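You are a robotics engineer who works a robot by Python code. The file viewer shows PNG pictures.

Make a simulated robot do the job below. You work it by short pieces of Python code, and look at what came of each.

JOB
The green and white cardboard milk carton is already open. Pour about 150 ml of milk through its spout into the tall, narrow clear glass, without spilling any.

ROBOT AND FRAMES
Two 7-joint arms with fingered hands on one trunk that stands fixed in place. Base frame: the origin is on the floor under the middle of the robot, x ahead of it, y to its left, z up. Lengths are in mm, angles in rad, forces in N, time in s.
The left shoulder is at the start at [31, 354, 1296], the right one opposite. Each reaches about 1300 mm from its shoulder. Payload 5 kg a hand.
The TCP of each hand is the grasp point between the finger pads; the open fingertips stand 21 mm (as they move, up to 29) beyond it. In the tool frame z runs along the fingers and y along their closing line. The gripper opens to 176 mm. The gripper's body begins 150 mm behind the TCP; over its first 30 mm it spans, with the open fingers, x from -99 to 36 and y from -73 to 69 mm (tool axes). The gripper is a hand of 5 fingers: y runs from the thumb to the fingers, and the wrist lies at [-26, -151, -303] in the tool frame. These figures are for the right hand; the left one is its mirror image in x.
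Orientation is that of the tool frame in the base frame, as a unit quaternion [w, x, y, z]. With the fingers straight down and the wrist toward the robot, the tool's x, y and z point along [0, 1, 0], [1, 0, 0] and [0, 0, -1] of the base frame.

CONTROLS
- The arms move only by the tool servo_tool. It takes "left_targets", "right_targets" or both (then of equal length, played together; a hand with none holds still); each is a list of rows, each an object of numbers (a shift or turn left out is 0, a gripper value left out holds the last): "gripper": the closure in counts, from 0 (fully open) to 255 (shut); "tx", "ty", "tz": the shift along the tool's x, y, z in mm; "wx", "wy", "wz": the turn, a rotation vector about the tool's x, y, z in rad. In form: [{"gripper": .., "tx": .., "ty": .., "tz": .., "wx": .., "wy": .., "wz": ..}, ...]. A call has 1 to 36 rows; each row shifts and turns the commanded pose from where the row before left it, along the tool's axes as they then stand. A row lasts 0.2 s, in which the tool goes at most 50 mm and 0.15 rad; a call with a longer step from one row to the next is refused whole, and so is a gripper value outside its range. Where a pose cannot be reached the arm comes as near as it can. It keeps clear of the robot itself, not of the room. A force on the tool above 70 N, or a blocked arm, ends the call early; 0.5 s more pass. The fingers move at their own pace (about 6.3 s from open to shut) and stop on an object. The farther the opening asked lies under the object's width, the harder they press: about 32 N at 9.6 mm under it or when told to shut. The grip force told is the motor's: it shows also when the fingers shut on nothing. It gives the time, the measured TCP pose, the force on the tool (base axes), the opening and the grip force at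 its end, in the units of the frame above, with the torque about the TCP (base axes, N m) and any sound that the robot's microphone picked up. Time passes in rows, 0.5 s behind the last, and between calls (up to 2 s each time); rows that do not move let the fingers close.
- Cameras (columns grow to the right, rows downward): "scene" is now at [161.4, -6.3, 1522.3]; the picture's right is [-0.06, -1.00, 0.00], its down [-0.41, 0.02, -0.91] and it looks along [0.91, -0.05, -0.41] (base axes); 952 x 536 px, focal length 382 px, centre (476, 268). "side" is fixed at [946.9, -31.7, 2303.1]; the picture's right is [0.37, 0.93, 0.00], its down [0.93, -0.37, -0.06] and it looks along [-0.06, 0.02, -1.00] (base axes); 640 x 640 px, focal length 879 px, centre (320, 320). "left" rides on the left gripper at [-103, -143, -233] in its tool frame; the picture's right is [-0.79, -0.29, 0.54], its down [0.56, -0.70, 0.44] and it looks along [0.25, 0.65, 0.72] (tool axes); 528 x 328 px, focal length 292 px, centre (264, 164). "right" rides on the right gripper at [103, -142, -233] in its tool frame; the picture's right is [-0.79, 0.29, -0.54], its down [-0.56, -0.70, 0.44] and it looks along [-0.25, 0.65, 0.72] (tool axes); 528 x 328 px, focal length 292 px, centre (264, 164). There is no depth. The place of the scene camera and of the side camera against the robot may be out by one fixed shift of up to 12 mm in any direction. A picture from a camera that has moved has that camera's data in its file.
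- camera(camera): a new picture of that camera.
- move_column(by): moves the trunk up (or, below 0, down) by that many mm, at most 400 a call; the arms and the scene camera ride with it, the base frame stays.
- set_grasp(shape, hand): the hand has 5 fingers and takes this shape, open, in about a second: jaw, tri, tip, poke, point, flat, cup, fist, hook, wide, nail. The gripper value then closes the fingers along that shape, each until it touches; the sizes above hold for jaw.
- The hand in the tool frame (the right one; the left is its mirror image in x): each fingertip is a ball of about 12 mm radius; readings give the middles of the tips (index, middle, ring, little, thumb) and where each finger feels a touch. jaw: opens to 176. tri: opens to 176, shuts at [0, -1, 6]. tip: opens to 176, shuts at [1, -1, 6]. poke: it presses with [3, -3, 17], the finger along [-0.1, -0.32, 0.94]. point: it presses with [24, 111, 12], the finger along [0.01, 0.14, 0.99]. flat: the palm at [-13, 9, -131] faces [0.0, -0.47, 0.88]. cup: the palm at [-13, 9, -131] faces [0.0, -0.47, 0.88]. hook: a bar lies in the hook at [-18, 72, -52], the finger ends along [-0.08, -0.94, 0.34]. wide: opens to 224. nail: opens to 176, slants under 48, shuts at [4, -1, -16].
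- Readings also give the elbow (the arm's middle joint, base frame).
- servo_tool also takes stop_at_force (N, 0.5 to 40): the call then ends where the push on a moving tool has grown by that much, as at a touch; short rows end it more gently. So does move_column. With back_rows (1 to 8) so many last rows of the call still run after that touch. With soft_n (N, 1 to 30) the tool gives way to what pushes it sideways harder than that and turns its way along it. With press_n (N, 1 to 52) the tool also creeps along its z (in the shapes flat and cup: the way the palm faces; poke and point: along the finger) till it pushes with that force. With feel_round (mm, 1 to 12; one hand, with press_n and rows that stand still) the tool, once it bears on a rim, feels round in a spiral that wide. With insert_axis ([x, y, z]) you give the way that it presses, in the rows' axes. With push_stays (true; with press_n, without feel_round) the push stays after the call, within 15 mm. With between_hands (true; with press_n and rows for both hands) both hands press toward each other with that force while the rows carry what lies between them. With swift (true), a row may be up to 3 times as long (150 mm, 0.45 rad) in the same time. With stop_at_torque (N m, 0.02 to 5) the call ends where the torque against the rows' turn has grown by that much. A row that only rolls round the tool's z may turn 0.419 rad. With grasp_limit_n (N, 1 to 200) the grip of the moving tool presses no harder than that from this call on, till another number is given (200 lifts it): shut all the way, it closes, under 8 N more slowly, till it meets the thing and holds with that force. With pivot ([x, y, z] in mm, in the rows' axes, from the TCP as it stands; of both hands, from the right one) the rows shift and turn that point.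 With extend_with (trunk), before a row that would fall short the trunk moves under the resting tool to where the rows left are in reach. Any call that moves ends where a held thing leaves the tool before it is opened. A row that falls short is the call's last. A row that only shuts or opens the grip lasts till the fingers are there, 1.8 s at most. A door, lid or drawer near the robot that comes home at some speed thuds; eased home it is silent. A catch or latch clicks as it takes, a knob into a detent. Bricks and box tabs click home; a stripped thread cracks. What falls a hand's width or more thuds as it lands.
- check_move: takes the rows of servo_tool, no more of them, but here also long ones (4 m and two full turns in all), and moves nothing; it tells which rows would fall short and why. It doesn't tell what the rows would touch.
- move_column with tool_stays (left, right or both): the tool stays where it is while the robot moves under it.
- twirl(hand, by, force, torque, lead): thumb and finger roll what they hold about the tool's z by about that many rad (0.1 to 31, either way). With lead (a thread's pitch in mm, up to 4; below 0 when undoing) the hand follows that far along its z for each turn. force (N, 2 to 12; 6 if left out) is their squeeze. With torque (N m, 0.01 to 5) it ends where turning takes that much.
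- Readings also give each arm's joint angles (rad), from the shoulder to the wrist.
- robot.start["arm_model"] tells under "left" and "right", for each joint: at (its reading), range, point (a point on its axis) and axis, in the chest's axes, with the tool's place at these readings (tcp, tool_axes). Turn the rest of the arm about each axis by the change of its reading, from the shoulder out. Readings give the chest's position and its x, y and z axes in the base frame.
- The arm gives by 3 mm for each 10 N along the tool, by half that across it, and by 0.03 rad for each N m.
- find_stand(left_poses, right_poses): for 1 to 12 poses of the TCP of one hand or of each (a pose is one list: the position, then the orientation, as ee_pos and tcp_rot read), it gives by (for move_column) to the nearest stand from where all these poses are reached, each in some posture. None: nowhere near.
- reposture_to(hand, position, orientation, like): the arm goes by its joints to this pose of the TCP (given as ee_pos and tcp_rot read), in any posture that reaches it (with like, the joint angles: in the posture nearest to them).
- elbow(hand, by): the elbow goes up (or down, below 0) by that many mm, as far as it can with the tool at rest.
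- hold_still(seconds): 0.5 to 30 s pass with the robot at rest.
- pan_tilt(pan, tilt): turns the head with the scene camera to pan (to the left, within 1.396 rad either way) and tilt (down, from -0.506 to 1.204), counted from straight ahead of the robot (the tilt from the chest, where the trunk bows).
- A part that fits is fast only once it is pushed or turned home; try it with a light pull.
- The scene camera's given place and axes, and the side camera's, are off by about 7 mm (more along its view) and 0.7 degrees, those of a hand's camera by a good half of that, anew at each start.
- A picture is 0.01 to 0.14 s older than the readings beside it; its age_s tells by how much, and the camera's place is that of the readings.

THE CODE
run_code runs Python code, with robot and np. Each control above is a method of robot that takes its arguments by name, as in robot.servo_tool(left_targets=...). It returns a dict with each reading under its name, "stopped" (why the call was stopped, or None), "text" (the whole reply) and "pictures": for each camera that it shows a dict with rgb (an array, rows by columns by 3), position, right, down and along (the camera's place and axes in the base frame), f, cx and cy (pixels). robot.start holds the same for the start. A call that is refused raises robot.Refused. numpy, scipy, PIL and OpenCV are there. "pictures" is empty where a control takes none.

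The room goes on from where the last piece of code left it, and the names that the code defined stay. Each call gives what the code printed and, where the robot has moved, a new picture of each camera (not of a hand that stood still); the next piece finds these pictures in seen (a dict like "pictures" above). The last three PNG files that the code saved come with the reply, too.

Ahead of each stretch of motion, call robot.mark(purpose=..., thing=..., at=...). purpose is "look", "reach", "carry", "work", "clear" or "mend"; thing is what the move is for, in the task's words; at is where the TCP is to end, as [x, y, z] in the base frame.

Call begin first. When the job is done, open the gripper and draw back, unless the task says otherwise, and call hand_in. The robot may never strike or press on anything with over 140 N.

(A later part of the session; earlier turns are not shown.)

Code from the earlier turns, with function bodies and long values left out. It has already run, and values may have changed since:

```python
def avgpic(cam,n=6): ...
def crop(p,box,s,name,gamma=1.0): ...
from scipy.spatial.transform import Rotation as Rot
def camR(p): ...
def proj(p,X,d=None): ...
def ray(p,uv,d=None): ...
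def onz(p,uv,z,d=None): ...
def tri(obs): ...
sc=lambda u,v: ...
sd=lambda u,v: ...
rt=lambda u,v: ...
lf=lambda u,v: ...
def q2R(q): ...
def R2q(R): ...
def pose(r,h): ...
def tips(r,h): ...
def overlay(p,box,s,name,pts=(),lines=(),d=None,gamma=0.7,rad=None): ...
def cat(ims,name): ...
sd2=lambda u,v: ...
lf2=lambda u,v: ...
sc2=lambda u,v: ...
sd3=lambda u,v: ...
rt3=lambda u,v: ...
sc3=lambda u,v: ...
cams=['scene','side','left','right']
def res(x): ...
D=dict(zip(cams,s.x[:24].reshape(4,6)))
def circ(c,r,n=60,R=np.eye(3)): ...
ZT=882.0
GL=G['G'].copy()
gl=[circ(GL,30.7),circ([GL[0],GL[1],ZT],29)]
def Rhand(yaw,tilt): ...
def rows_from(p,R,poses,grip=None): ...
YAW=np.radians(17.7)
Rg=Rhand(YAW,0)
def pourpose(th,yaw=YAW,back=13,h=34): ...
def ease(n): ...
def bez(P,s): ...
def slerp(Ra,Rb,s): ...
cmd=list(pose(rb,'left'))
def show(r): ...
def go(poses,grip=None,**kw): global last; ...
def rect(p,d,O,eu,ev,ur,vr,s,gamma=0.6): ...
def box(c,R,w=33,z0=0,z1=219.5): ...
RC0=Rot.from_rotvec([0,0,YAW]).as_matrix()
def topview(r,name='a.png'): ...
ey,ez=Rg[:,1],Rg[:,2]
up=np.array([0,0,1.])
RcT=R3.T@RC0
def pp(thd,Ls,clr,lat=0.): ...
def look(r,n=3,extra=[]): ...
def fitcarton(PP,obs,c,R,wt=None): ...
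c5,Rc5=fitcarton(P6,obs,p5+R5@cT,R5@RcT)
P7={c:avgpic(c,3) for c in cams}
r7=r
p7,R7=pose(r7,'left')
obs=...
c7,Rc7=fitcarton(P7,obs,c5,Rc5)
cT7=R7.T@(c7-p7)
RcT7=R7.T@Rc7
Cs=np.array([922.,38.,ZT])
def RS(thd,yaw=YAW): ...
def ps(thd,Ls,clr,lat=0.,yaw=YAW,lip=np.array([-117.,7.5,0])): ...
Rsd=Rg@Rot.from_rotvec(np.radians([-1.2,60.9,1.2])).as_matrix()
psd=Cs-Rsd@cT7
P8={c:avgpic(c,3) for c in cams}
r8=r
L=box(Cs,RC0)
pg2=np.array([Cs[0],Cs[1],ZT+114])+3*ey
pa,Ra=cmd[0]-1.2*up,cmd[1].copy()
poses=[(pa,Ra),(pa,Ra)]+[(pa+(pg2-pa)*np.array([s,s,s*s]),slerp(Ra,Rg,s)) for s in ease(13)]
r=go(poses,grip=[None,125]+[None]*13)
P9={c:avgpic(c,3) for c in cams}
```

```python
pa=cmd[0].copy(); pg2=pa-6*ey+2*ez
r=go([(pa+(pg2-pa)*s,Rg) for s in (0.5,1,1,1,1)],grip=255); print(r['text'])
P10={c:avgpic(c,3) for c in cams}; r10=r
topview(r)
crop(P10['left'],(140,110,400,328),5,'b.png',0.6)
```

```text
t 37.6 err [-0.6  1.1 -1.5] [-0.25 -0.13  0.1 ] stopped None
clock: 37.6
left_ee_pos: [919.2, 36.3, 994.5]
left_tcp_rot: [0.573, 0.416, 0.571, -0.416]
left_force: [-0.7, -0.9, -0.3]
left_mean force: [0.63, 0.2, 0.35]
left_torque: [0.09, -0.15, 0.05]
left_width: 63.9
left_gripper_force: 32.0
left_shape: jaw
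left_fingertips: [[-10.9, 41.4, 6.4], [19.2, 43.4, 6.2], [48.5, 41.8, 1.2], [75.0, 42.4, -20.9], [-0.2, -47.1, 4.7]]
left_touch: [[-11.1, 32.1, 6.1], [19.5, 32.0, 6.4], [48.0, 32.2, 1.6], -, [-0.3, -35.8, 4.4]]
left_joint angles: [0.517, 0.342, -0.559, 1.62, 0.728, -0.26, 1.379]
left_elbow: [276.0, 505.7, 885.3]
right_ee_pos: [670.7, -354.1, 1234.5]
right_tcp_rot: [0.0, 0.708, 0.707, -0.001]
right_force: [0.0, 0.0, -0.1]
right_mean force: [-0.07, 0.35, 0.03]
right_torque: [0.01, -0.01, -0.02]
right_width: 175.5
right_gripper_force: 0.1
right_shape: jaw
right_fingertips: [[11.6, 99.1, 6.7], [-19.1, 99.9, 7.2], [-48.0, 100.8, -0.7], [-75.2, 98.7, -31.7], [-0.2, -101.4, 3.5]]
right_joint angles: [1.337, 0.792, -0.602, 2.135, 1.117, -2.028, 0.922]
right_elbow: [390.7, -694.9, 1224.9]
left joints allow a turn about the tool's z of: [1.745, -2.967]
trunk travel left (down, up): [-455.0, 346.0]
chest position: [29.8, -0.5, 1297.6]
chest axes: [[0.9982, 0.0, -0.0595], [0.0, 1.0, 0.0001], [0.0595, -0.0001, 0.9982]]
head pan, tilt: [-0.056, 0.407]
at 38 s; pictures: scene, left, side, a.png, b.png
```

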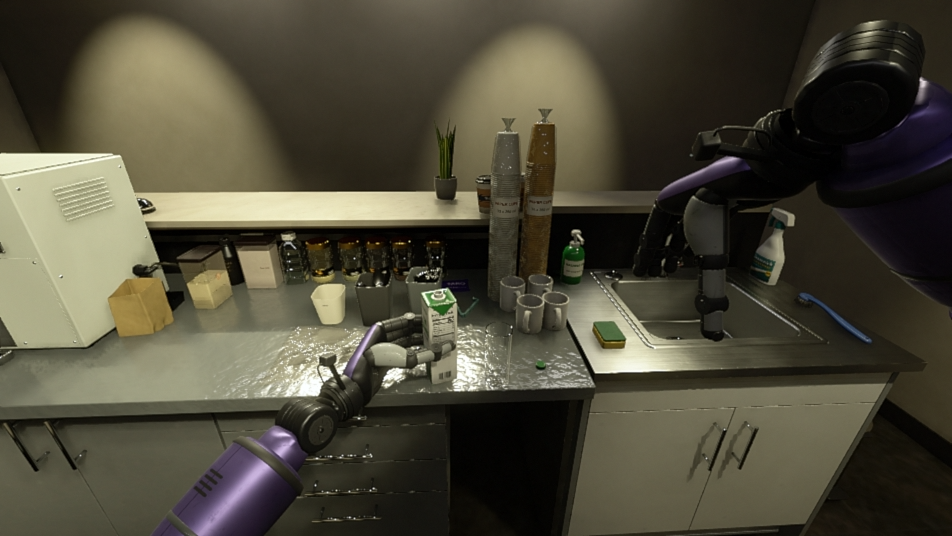

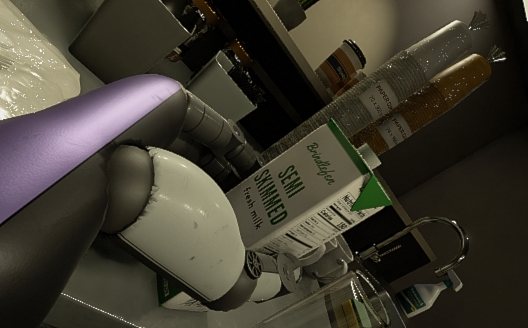

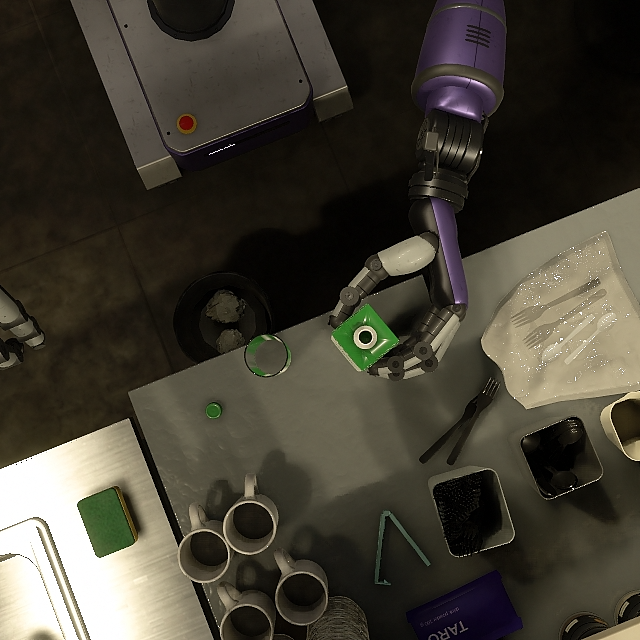

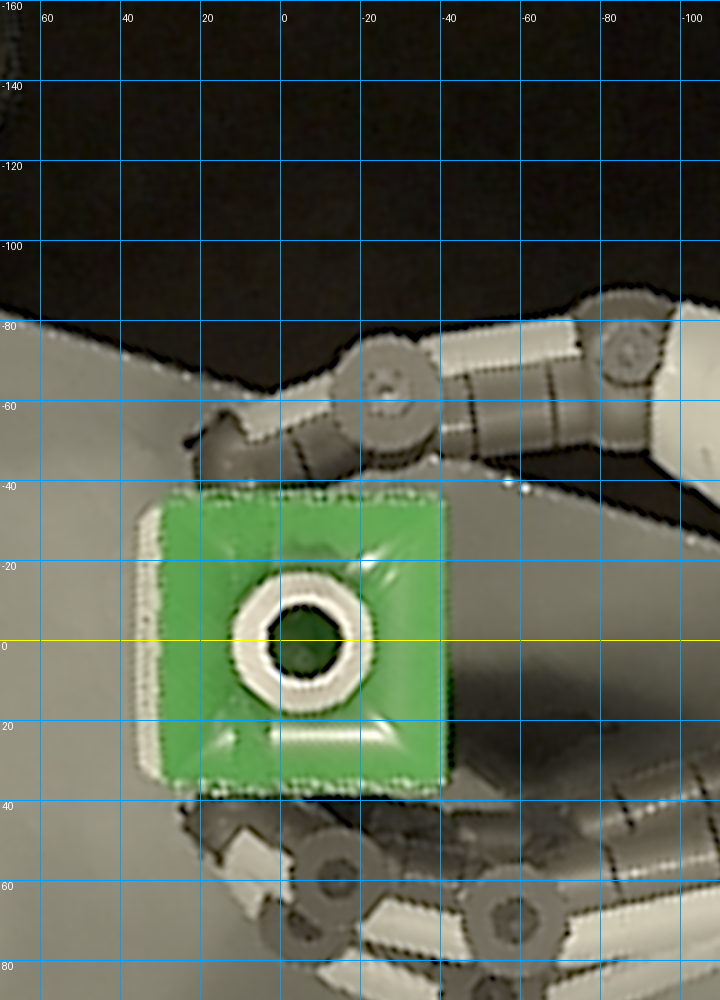

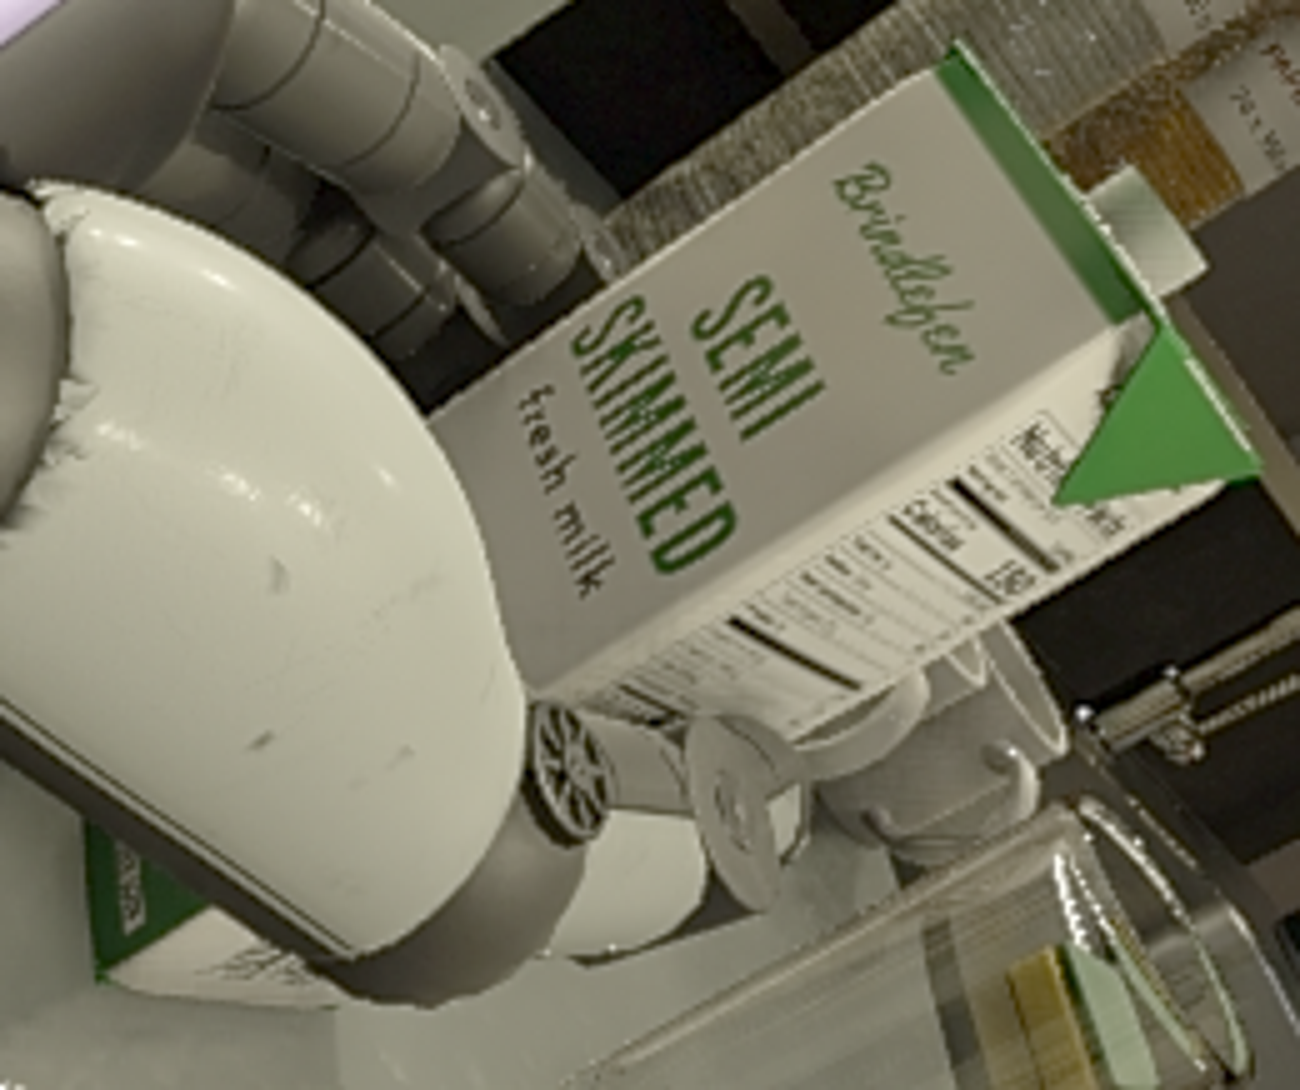

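```python
cT=np.array([112.8,-2,1.]); RcT=Rg.T@RC0
LIP=np.array([-119.,7.5,1.]); PY=0.1
dy,dz=Rhand(PY,0)[:,1],Rhand(PY,0)[:,2]
def grid(xs,ys,zs): return np.array(np.meshgrid(xs,ys,zs)).reshape(3,-1).T
cart=grid(np.linspace(-107,113,45),[-36.5,-2,32.5],np.linspace(-34,36,15))
prof=[(24,45),(22,58),(5,75),(-5,88),(-30,92),(-55,100),(-100,90),(-150,72),(22,-55),(-25,-78),(-90,-90),(-150,-80)]
hand=np.array([[x,y,z] for z,y in prof for x in np.linspace(-28 if z>-60 else -42,101,14)])
def clear(p,R):
    out=[]
    for pts in (cart,hand):
        X=p+pts@R.T; rr=np.hypot(*(X[:,:2]-GL[:2]).T)-32; hh=X[:,2]-GL[2]
        out.append(np.hypot(rr.clip(0),hh.clip(0)).min())
        out.append(np.hypot((856-X[:,0]).clip(0),(X[:,2]-ZT).clip(0)).min())
    return np.round(out)
pe,Re=ps(70,-14,14,yaw=PY,lip=LIP)
pa=cmd[0].copy(); N=32; path=[]
sm=lambda t:(lambda u:u*u*(3-2*u))(np.clip(t,0,1))
for i in range(1,N+1):
    s=sm(i/23); th=70*sm((i-7)/25)
    p=bez([pa,pa+[0,0,70],[770,40,1047],[pe[0]-22,pe[1]+40,1047],[pe[0]-10,pe[1]-1,pe[2]]],s)+np.array([10,1,0])*sm((i-19)/13)
    R=RS(th,YAW+(PY-YAW)*s); path.append((p,R)); l=p+R@LIP-GL
    print(i,np.round(p),round(th),clear(p,R),np.round([l@dy,l@dz,l[2]]))
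print(robot.check_move(left_targets=rows_from(*cmd,path+[ps(85,-12,7,yaw=PY,lip=LIP),ps(100,-12,7,yaw=PY,lip=LIP),ps(115,-12,7,yaw=PY,lip=LIP)]))['text'])
```

```text
1 [920.  35. 998.] 0 [61.  3. 69. 15.] [  51. -135.   88.]
2 [ 919.   35. 1002.] 0 [61.  7. 70. 19.] [  51. -135.   92.]
3 [ 918.   35. 1008.] 0 [61. 13. 70. 25.] [  49. -135.   98.]
4 [ 915.   35. 1015.] 0 [61. 20. 71. 32.] [  46. -135.  105.]
5 [ 908.   35. 1023.] 0 [61. 28. 73. 40.] [  40. -135.  113.]
6 [ 899.   34. 1030.] 0 [61. 35. 75. 47.] [  30. -135.  120.]
7 [ 887.   32. 1036.] 0 [63. 41. 79. 53.] [  18. -134.  126.]
8 [ 871.   29. 1041.] 0 [64. 46. 85. 58.] [   3. -133.  131.]
9 [ 854.   23. 1045.] 1 [63. 49. 81. 59.] [ -13. -129.  134.]
10 [ 835.   16. 1047.] 3 [59. 50. 72. 59.] [ -29. -124.  136.]
11 [ 817.    6. 1048.] 5 [55. 52. 66. 57.] [ -44. -116.  137.]
12 [ 800.   -6. 1048.] 7 [54. 59. 59. 54.] [ -57. -106.  136.]
13 [ 785.  -20. 1048.] 10 [55. 72. 53. 49.] [-68. -94. 135.]
14 [ 772.  -35. 1047.] 13 [58. 87. 49. 49.] [-75. -81. 133.]
15 [ 763.  -50. 1047.] 17 [ 61. 101.  46.  53.] [-79. -66. 129.]
16 [ 756.  -65. 1046.] 21 [ 64. 114.  40.  61.] [-80. -52. 126.]
17 [ 752.  -79. 1045.] 25 [ 66. 125.  31.  70.] [-78. -39. 121.]
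18 [ 750.  -90. 1045.] 29 [ 67. 134.  26.  77.] [-74. -27. 116.]
19 [ 750. -100. 1044.] 33 [ 65. 141.  23.  83.] [-68. -17. 111.]
20 [ 750. -107. 1044.] 37 [ 62. 146.  22.  87.] [-61.  -9. 105.]
21 [ 752. -112. 1043.] 41 [ 57. 149.  23.  89.] [-54.  -4.  99.]
22 [ 753. -114. 1043.] 45 [ 51. 152.  24.  91.] [-47.  -1.  92.]
23 [ 754. -115. 1043.] 49 [ 46. 153.  26.  92.] [-41.  -0.  86.]
24 [ 755. -115. 1043.] 53 [ 41. 154.  28.  92.] [-35.  -0.  79.]
25 [ 756. -115. 1043.] 57 [ 35. 155.  30.  92.] [-31.  -0.  73.]
26 [ 758. -115. 1043.] 60 [ 30. 154.  33.  91.] [-26.  -0.  67.]
27 [ 759. -115. 1043.] 63 [ 25. 153.  35.  90.] [-23.  -0.  62.]
28 [ 760. -115. 1043.] 65 [ 21. 152.  37.  89.] [-19.  -0.  57.]
29 [ 761. -114. 1043.] 67 [ 18. 151.  38.  87.] [-17.  -0.  53.]
30 [ 761. -114. 1043.] 69 [ 16. 150.  39.  87.] [-15.  -0.  50.]
31 [ 762. -114. 1043.] 70 [ 14. 150.  40.  86.] [-14.  -0.  48.]
32 [ 762. -114. 1043.] 70 [ 13. 150.  40.  86.] [-14.   0.  47.]
every row is in reach
left fingertips at the last pose, as now bent (base frame): [[766.0, -121.0, 1077.0], [738.0, -122.0, 1089.0], [712.0, -120.0, 1102.0], [685.0, -100.0, 1113.0], [793.0, -116.0, 1163.0]]
at 38 s; pictures: scene, side
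```

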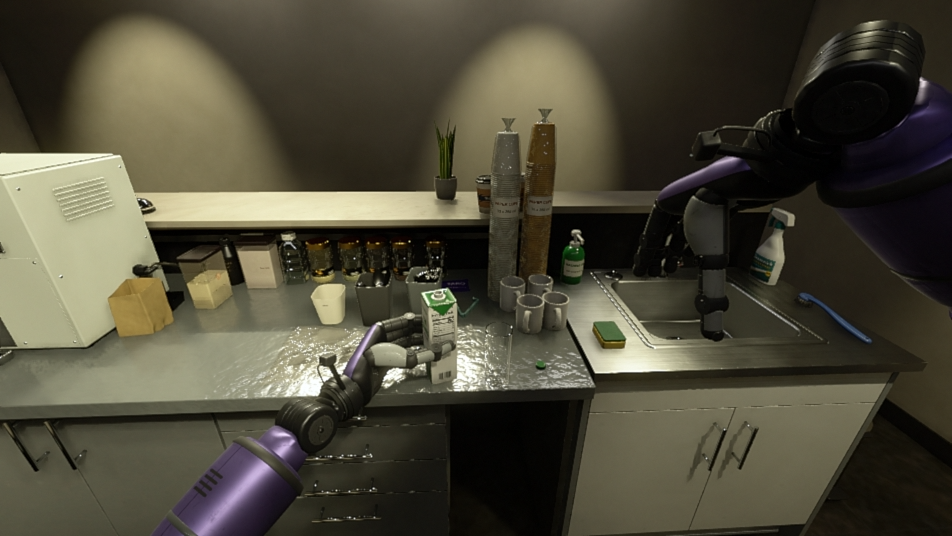

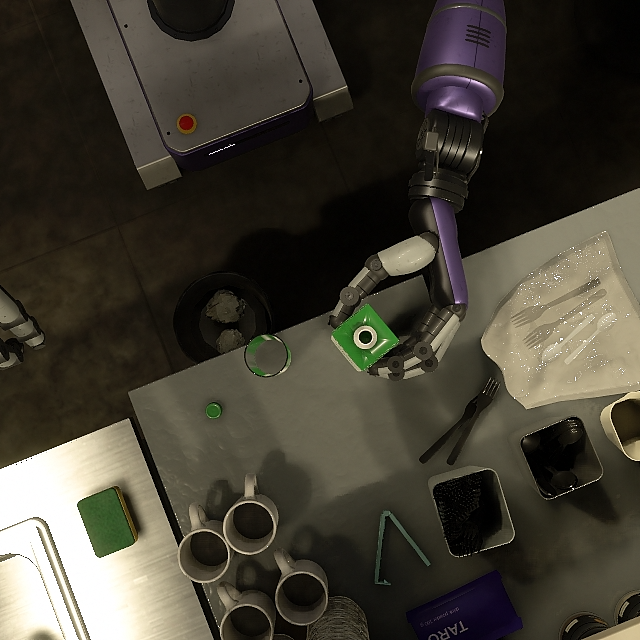

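```python
robot.mark(purpose='carry',thing='milk carton to the tall glass',at=pe.tolist())
r=go(path+[path[-1]]*3); print(r['text'])
def look(r,n=3,extra=[],model=True):
    PP={c:avgpic(c,n) for c in cams}
    p4,R4=pose(r,'left'); L=(box(p4+R4@cT,R4@RcT)+gl if model else [])+extra
    overlay(PP['left'],(250,20,420,240),5,'a.png',lines=L,d=D['left'],gamma=0.7)
    cat([overlay(PP['side'],(210,290,310,390),6,'t.jpg',lines=L,d=D['side']),overlay(PP['scene'],(460,285,540,420),5,'t.jpg',lines=L,d=D['scene']),overlay(PP['right'],(50,30,170,190),4,'t.jpg',lines=L,d=D['right'],gamma=0.9)],'b.png')
    return PP
P11=look(r); r11=r
```

```text
t 45.3 err [-2.2 -0.3  0. ] [ 0.14  0.19 -0.02] stopped None
clock: 45.3
left_ee_pos: [759.8, -114.6, 1042.8]
left_tcp_rot: [0.156, 0.089, 0.701, -0.69]
left_force: [-0.8, -0.2, -7.0]
left_mean force: [-0.09, 0.33, -6.64]
left_torque: [-0.01, -0.24, -0.04]
left_width: 59.6
left_gripper_force: 32.0
left_shape: jaw
left_fingertips: [[-10.2, 41.1, 6.4], [18.4, 41.4, 6.5], [47.9, 41.5, 0.3], [75.8, 40.4, -20.2], [0.3, -44.6, 4.9]]
left_touch: [[-9.9, 32.2, 6.6], [19.0, 31.5, 6.1], [48.8, 31.8, 0.2], [74.6, 30.8, -21.3], [-0.9, -35.1, 4.8]]
left_joint angles: [0.709, 0.22, -0.585, 1.838, 0.995, -1.302, 2.372]
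left_elbow: [356.4, 439.8, 927.8]
right_ee_pos: [671.0, -354.2, 1234.3]
right_tcp_rot: [0.0, 0.708, 0.707, -0.001]
right_force: [-0.4, 0.1, 0.0]
right_mean force: [-0.05, 0.0, -0.16]
right_torque: [-0.01, 0.01, -0.03]
right_width: 175.5
right_gripper_force: 0.0
right_shape: jaw
right_fingertips: [[11.6, 99.1, 6.7], [-19.1, 99.9, 7.2], [-48.0, 100.8, -0.7], [-75.2, 98.7, -31.7], [-0.2, -101.4, 3.5]]
right_joint angles: [1.337, 0.792, -0.602, 2.135, 1.117, -2.028, 0.922]
right_elbow: [390.7, -694.9, 1224.9]
left joints allow a turn about the tool's z of: [6.283, -1.222]
trunk travel left (down, up): [-455.0, 346.0]
chest position: [30.1, -0.6, 1297.6]
chest axes: [[0.9982, 0.0, -0.0598], [0.0, 1.0, 0.0001], [0.0598, -0.0001, 0.9982]]
head pan, tilt: [-0.056, 0.407]
at 45 s; pictures: scene, left, side, a.png, b.png
```

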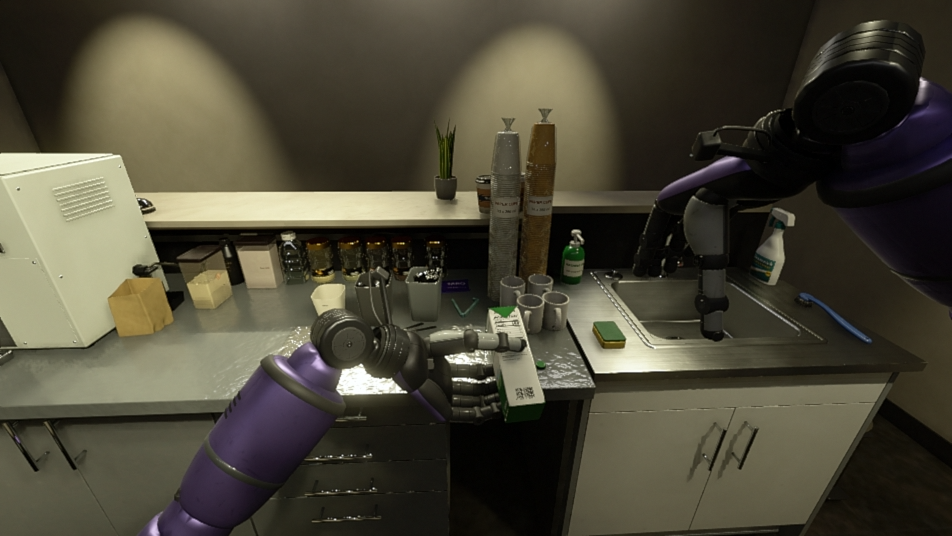

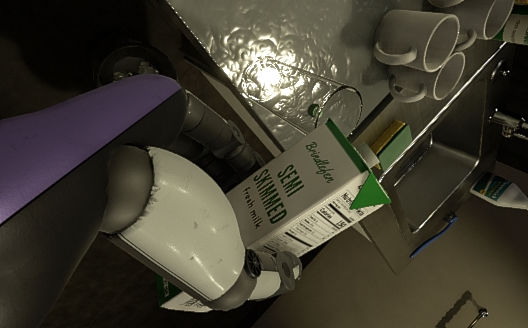

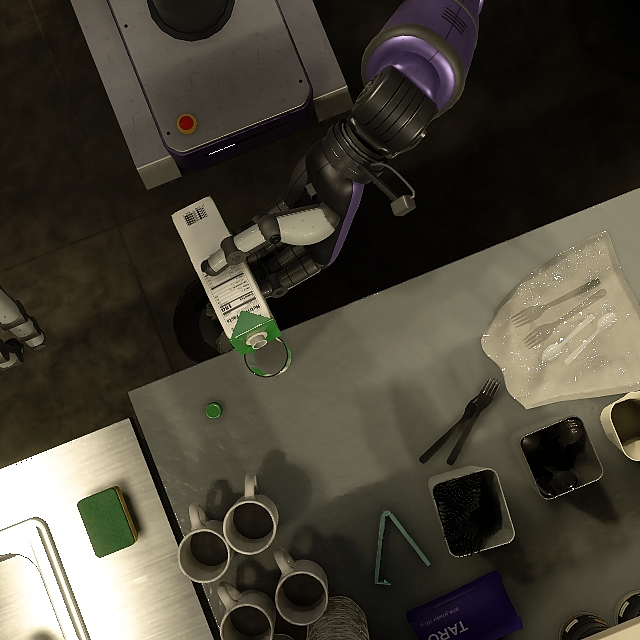

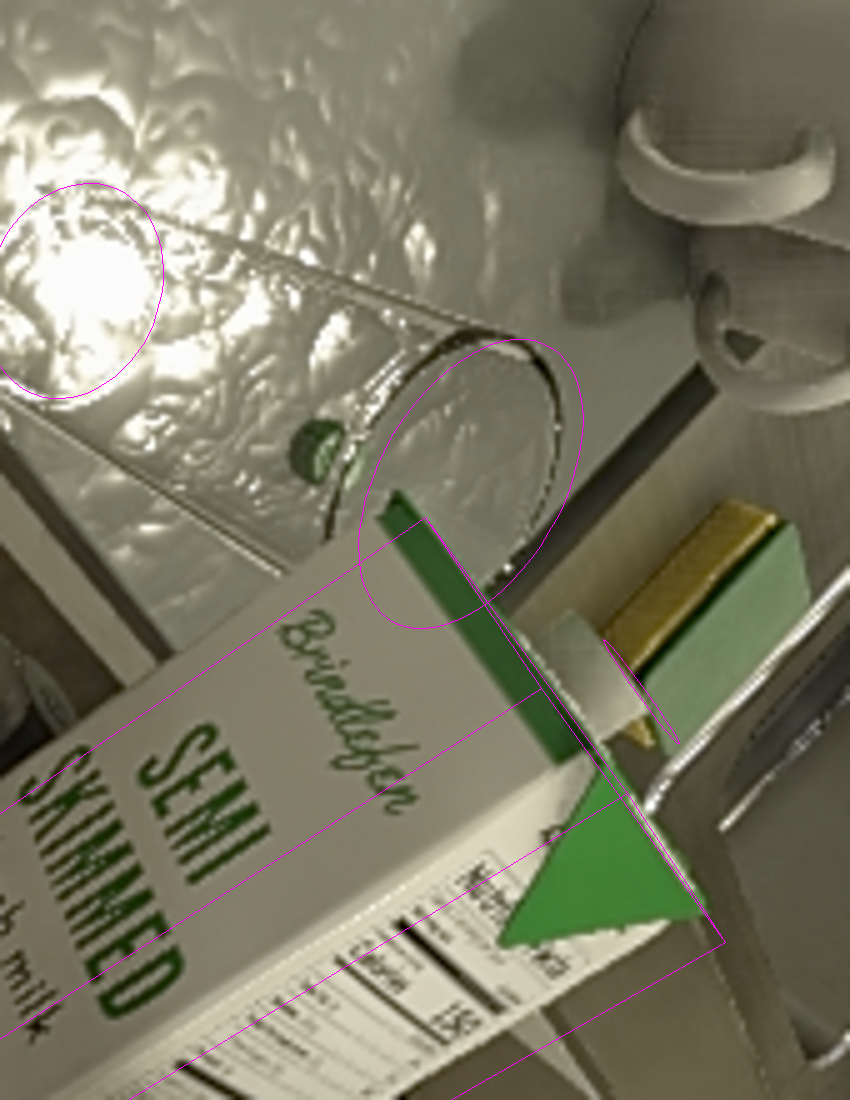

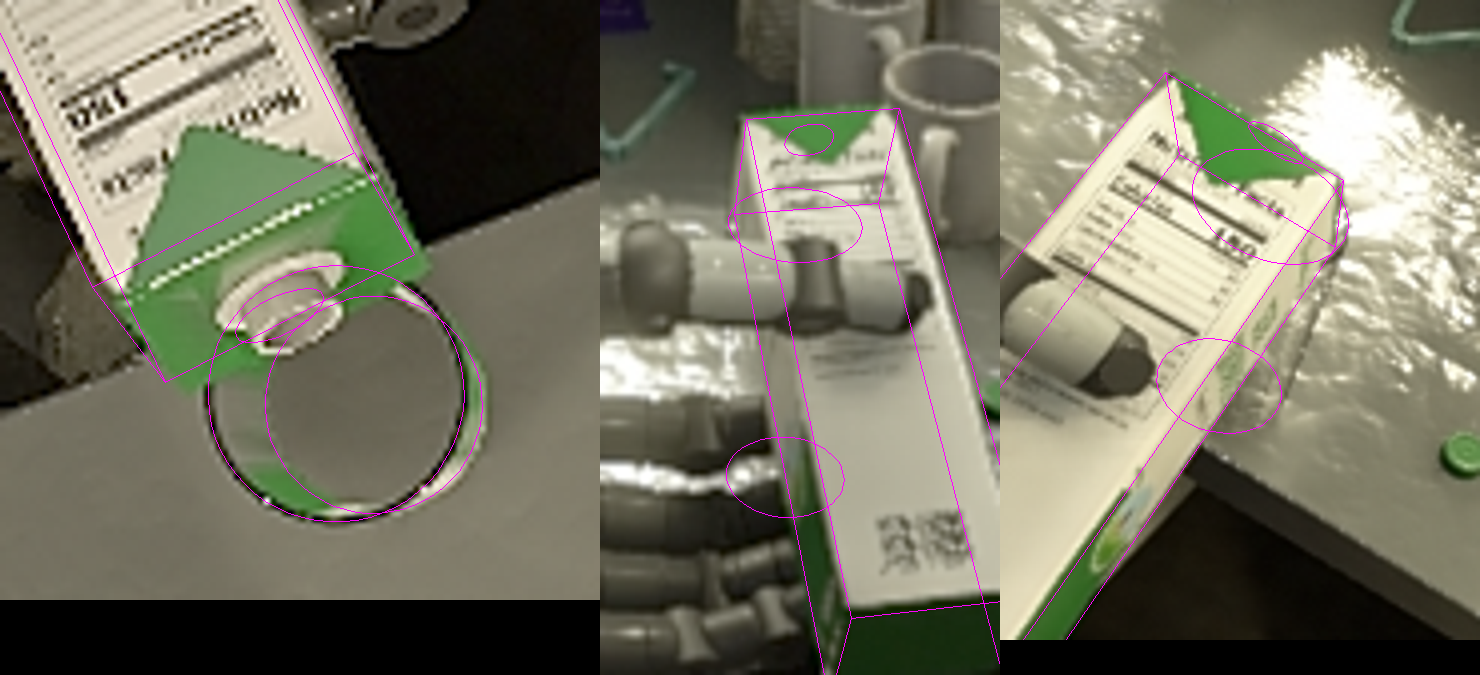

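```python
crop(P11['left'],(230,0,490,230),5,'a.png',0.6)
crop(P7['left'],(270,0,528,280),4,'b.png',0.6)
cat([crop(P11['side'],(160,185,310,390),5,'t.jpg',0.8),crop(P11['right'],(0,30,150,235),5,'t.jpg',0.9)],'c.png')
```

```text
at 45 s; pictures: a.png, b.png, c.png
```

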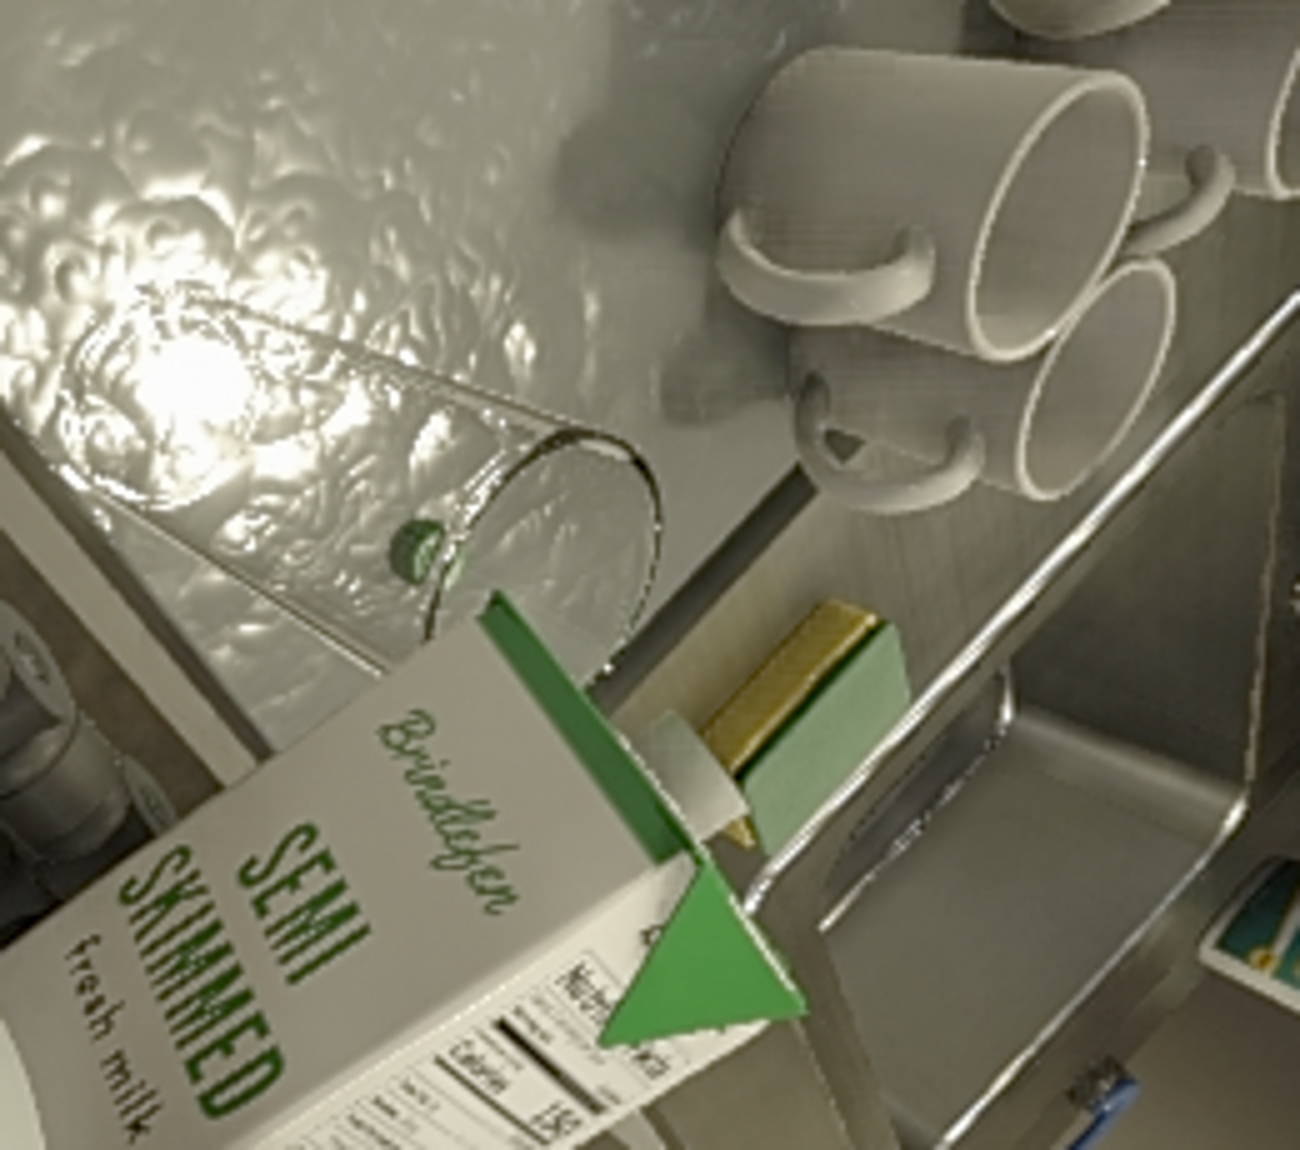

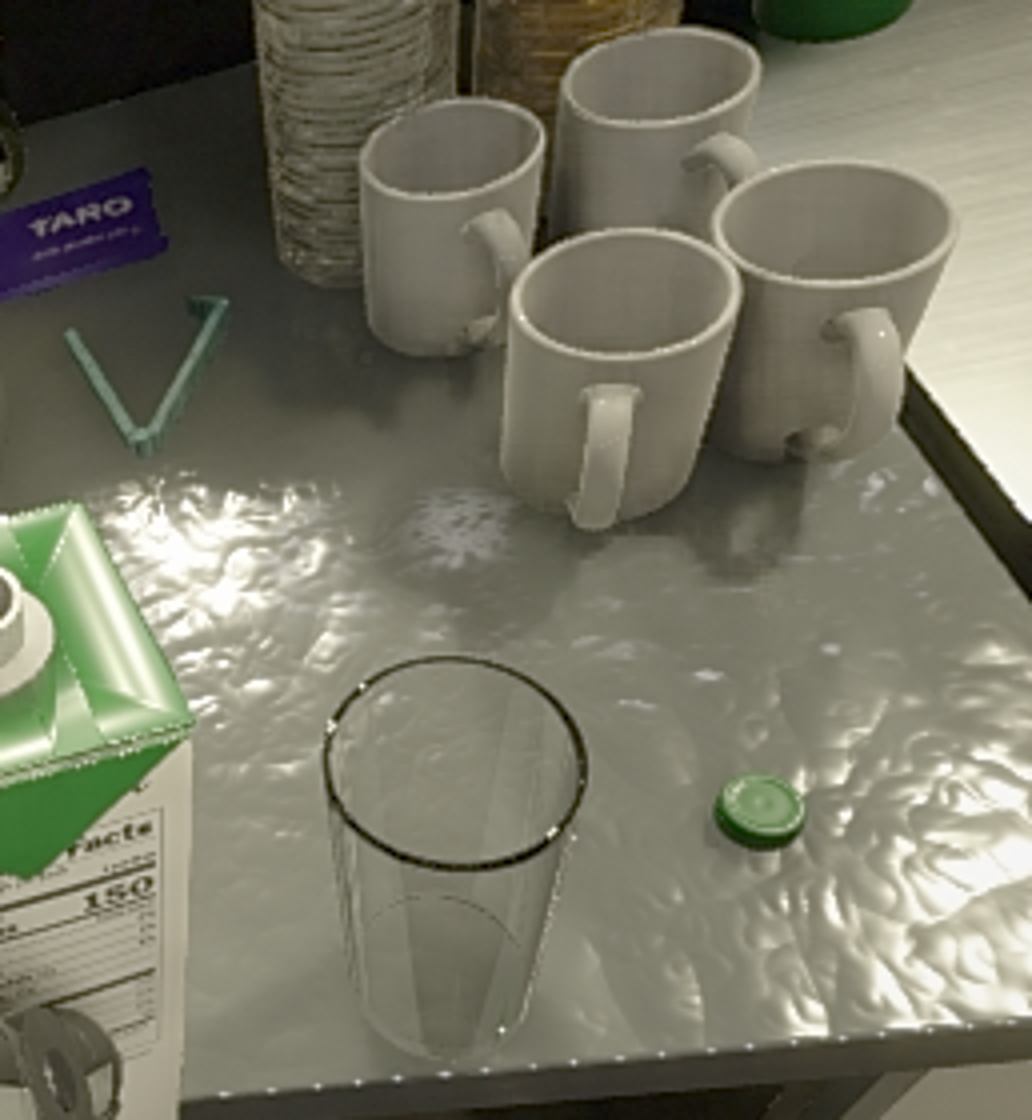

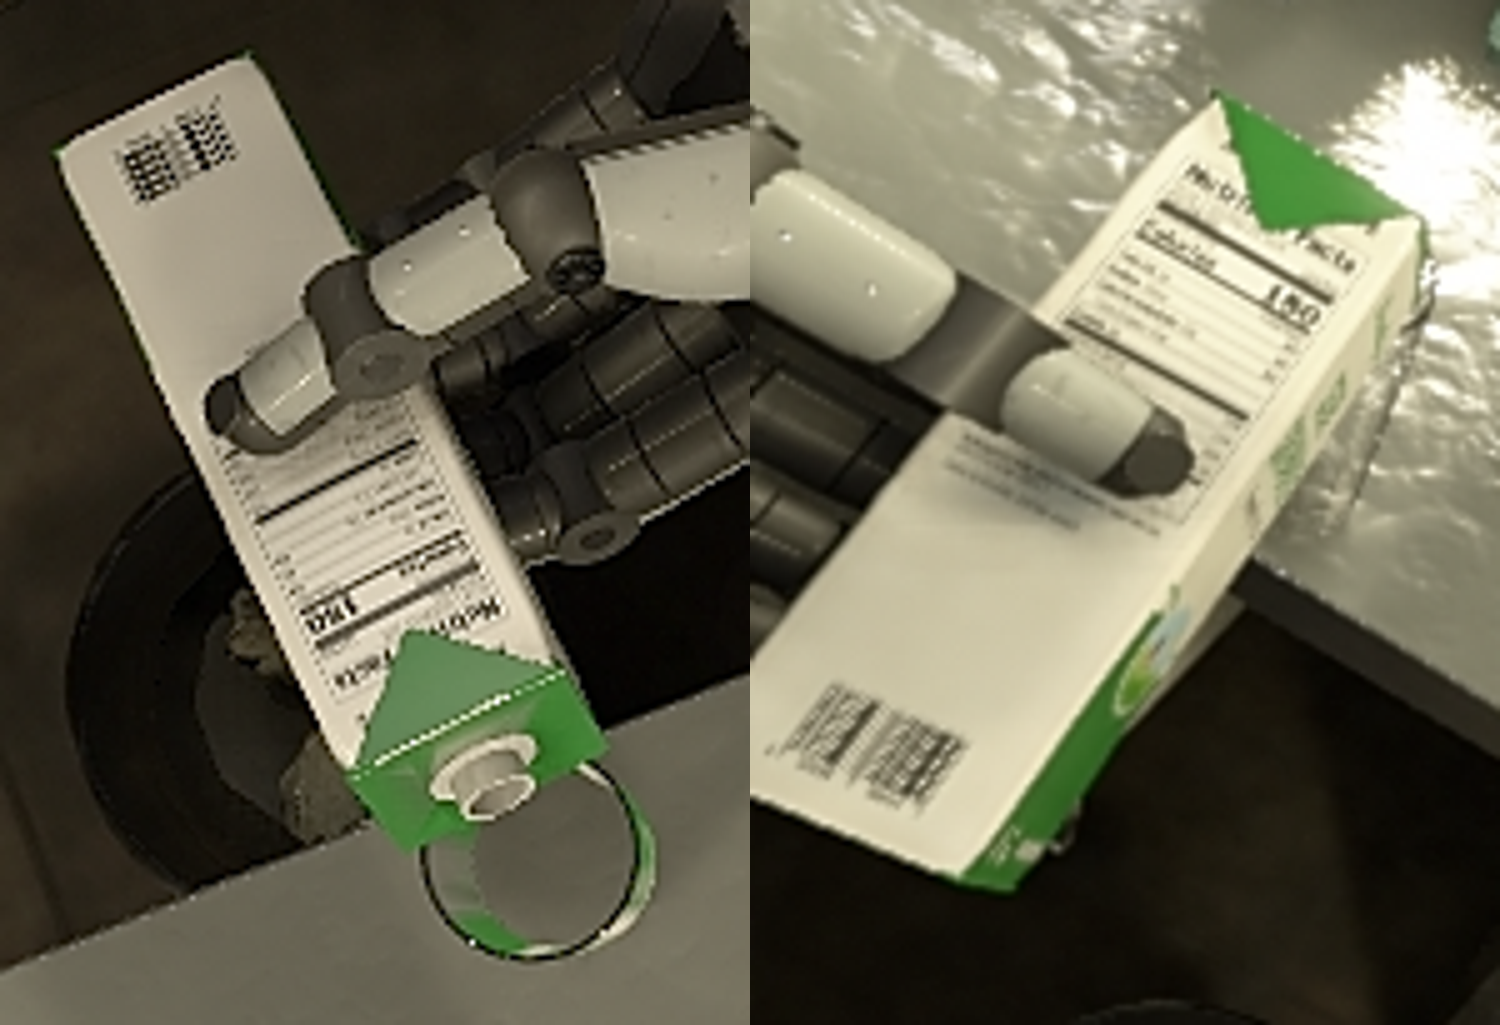

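```python
crop(P8['left'],(270,40,528,328),4,'a.png',0.6)
cat([crop(P10['side'],(320,295,410,385),7,'t.jpg',0.8),crop(P10['scene'],(410,280,470,390),7,'t.jpg',0.9),crop(P10['right'],(10,0,100,110),6,'t.jpg',0.9)],'b.png')
crop(P11['scene'],(470,295,560,430),7,'c.png',0.7)
```

```text
at 45 s; pictures: a.png, b.png, c.png
```

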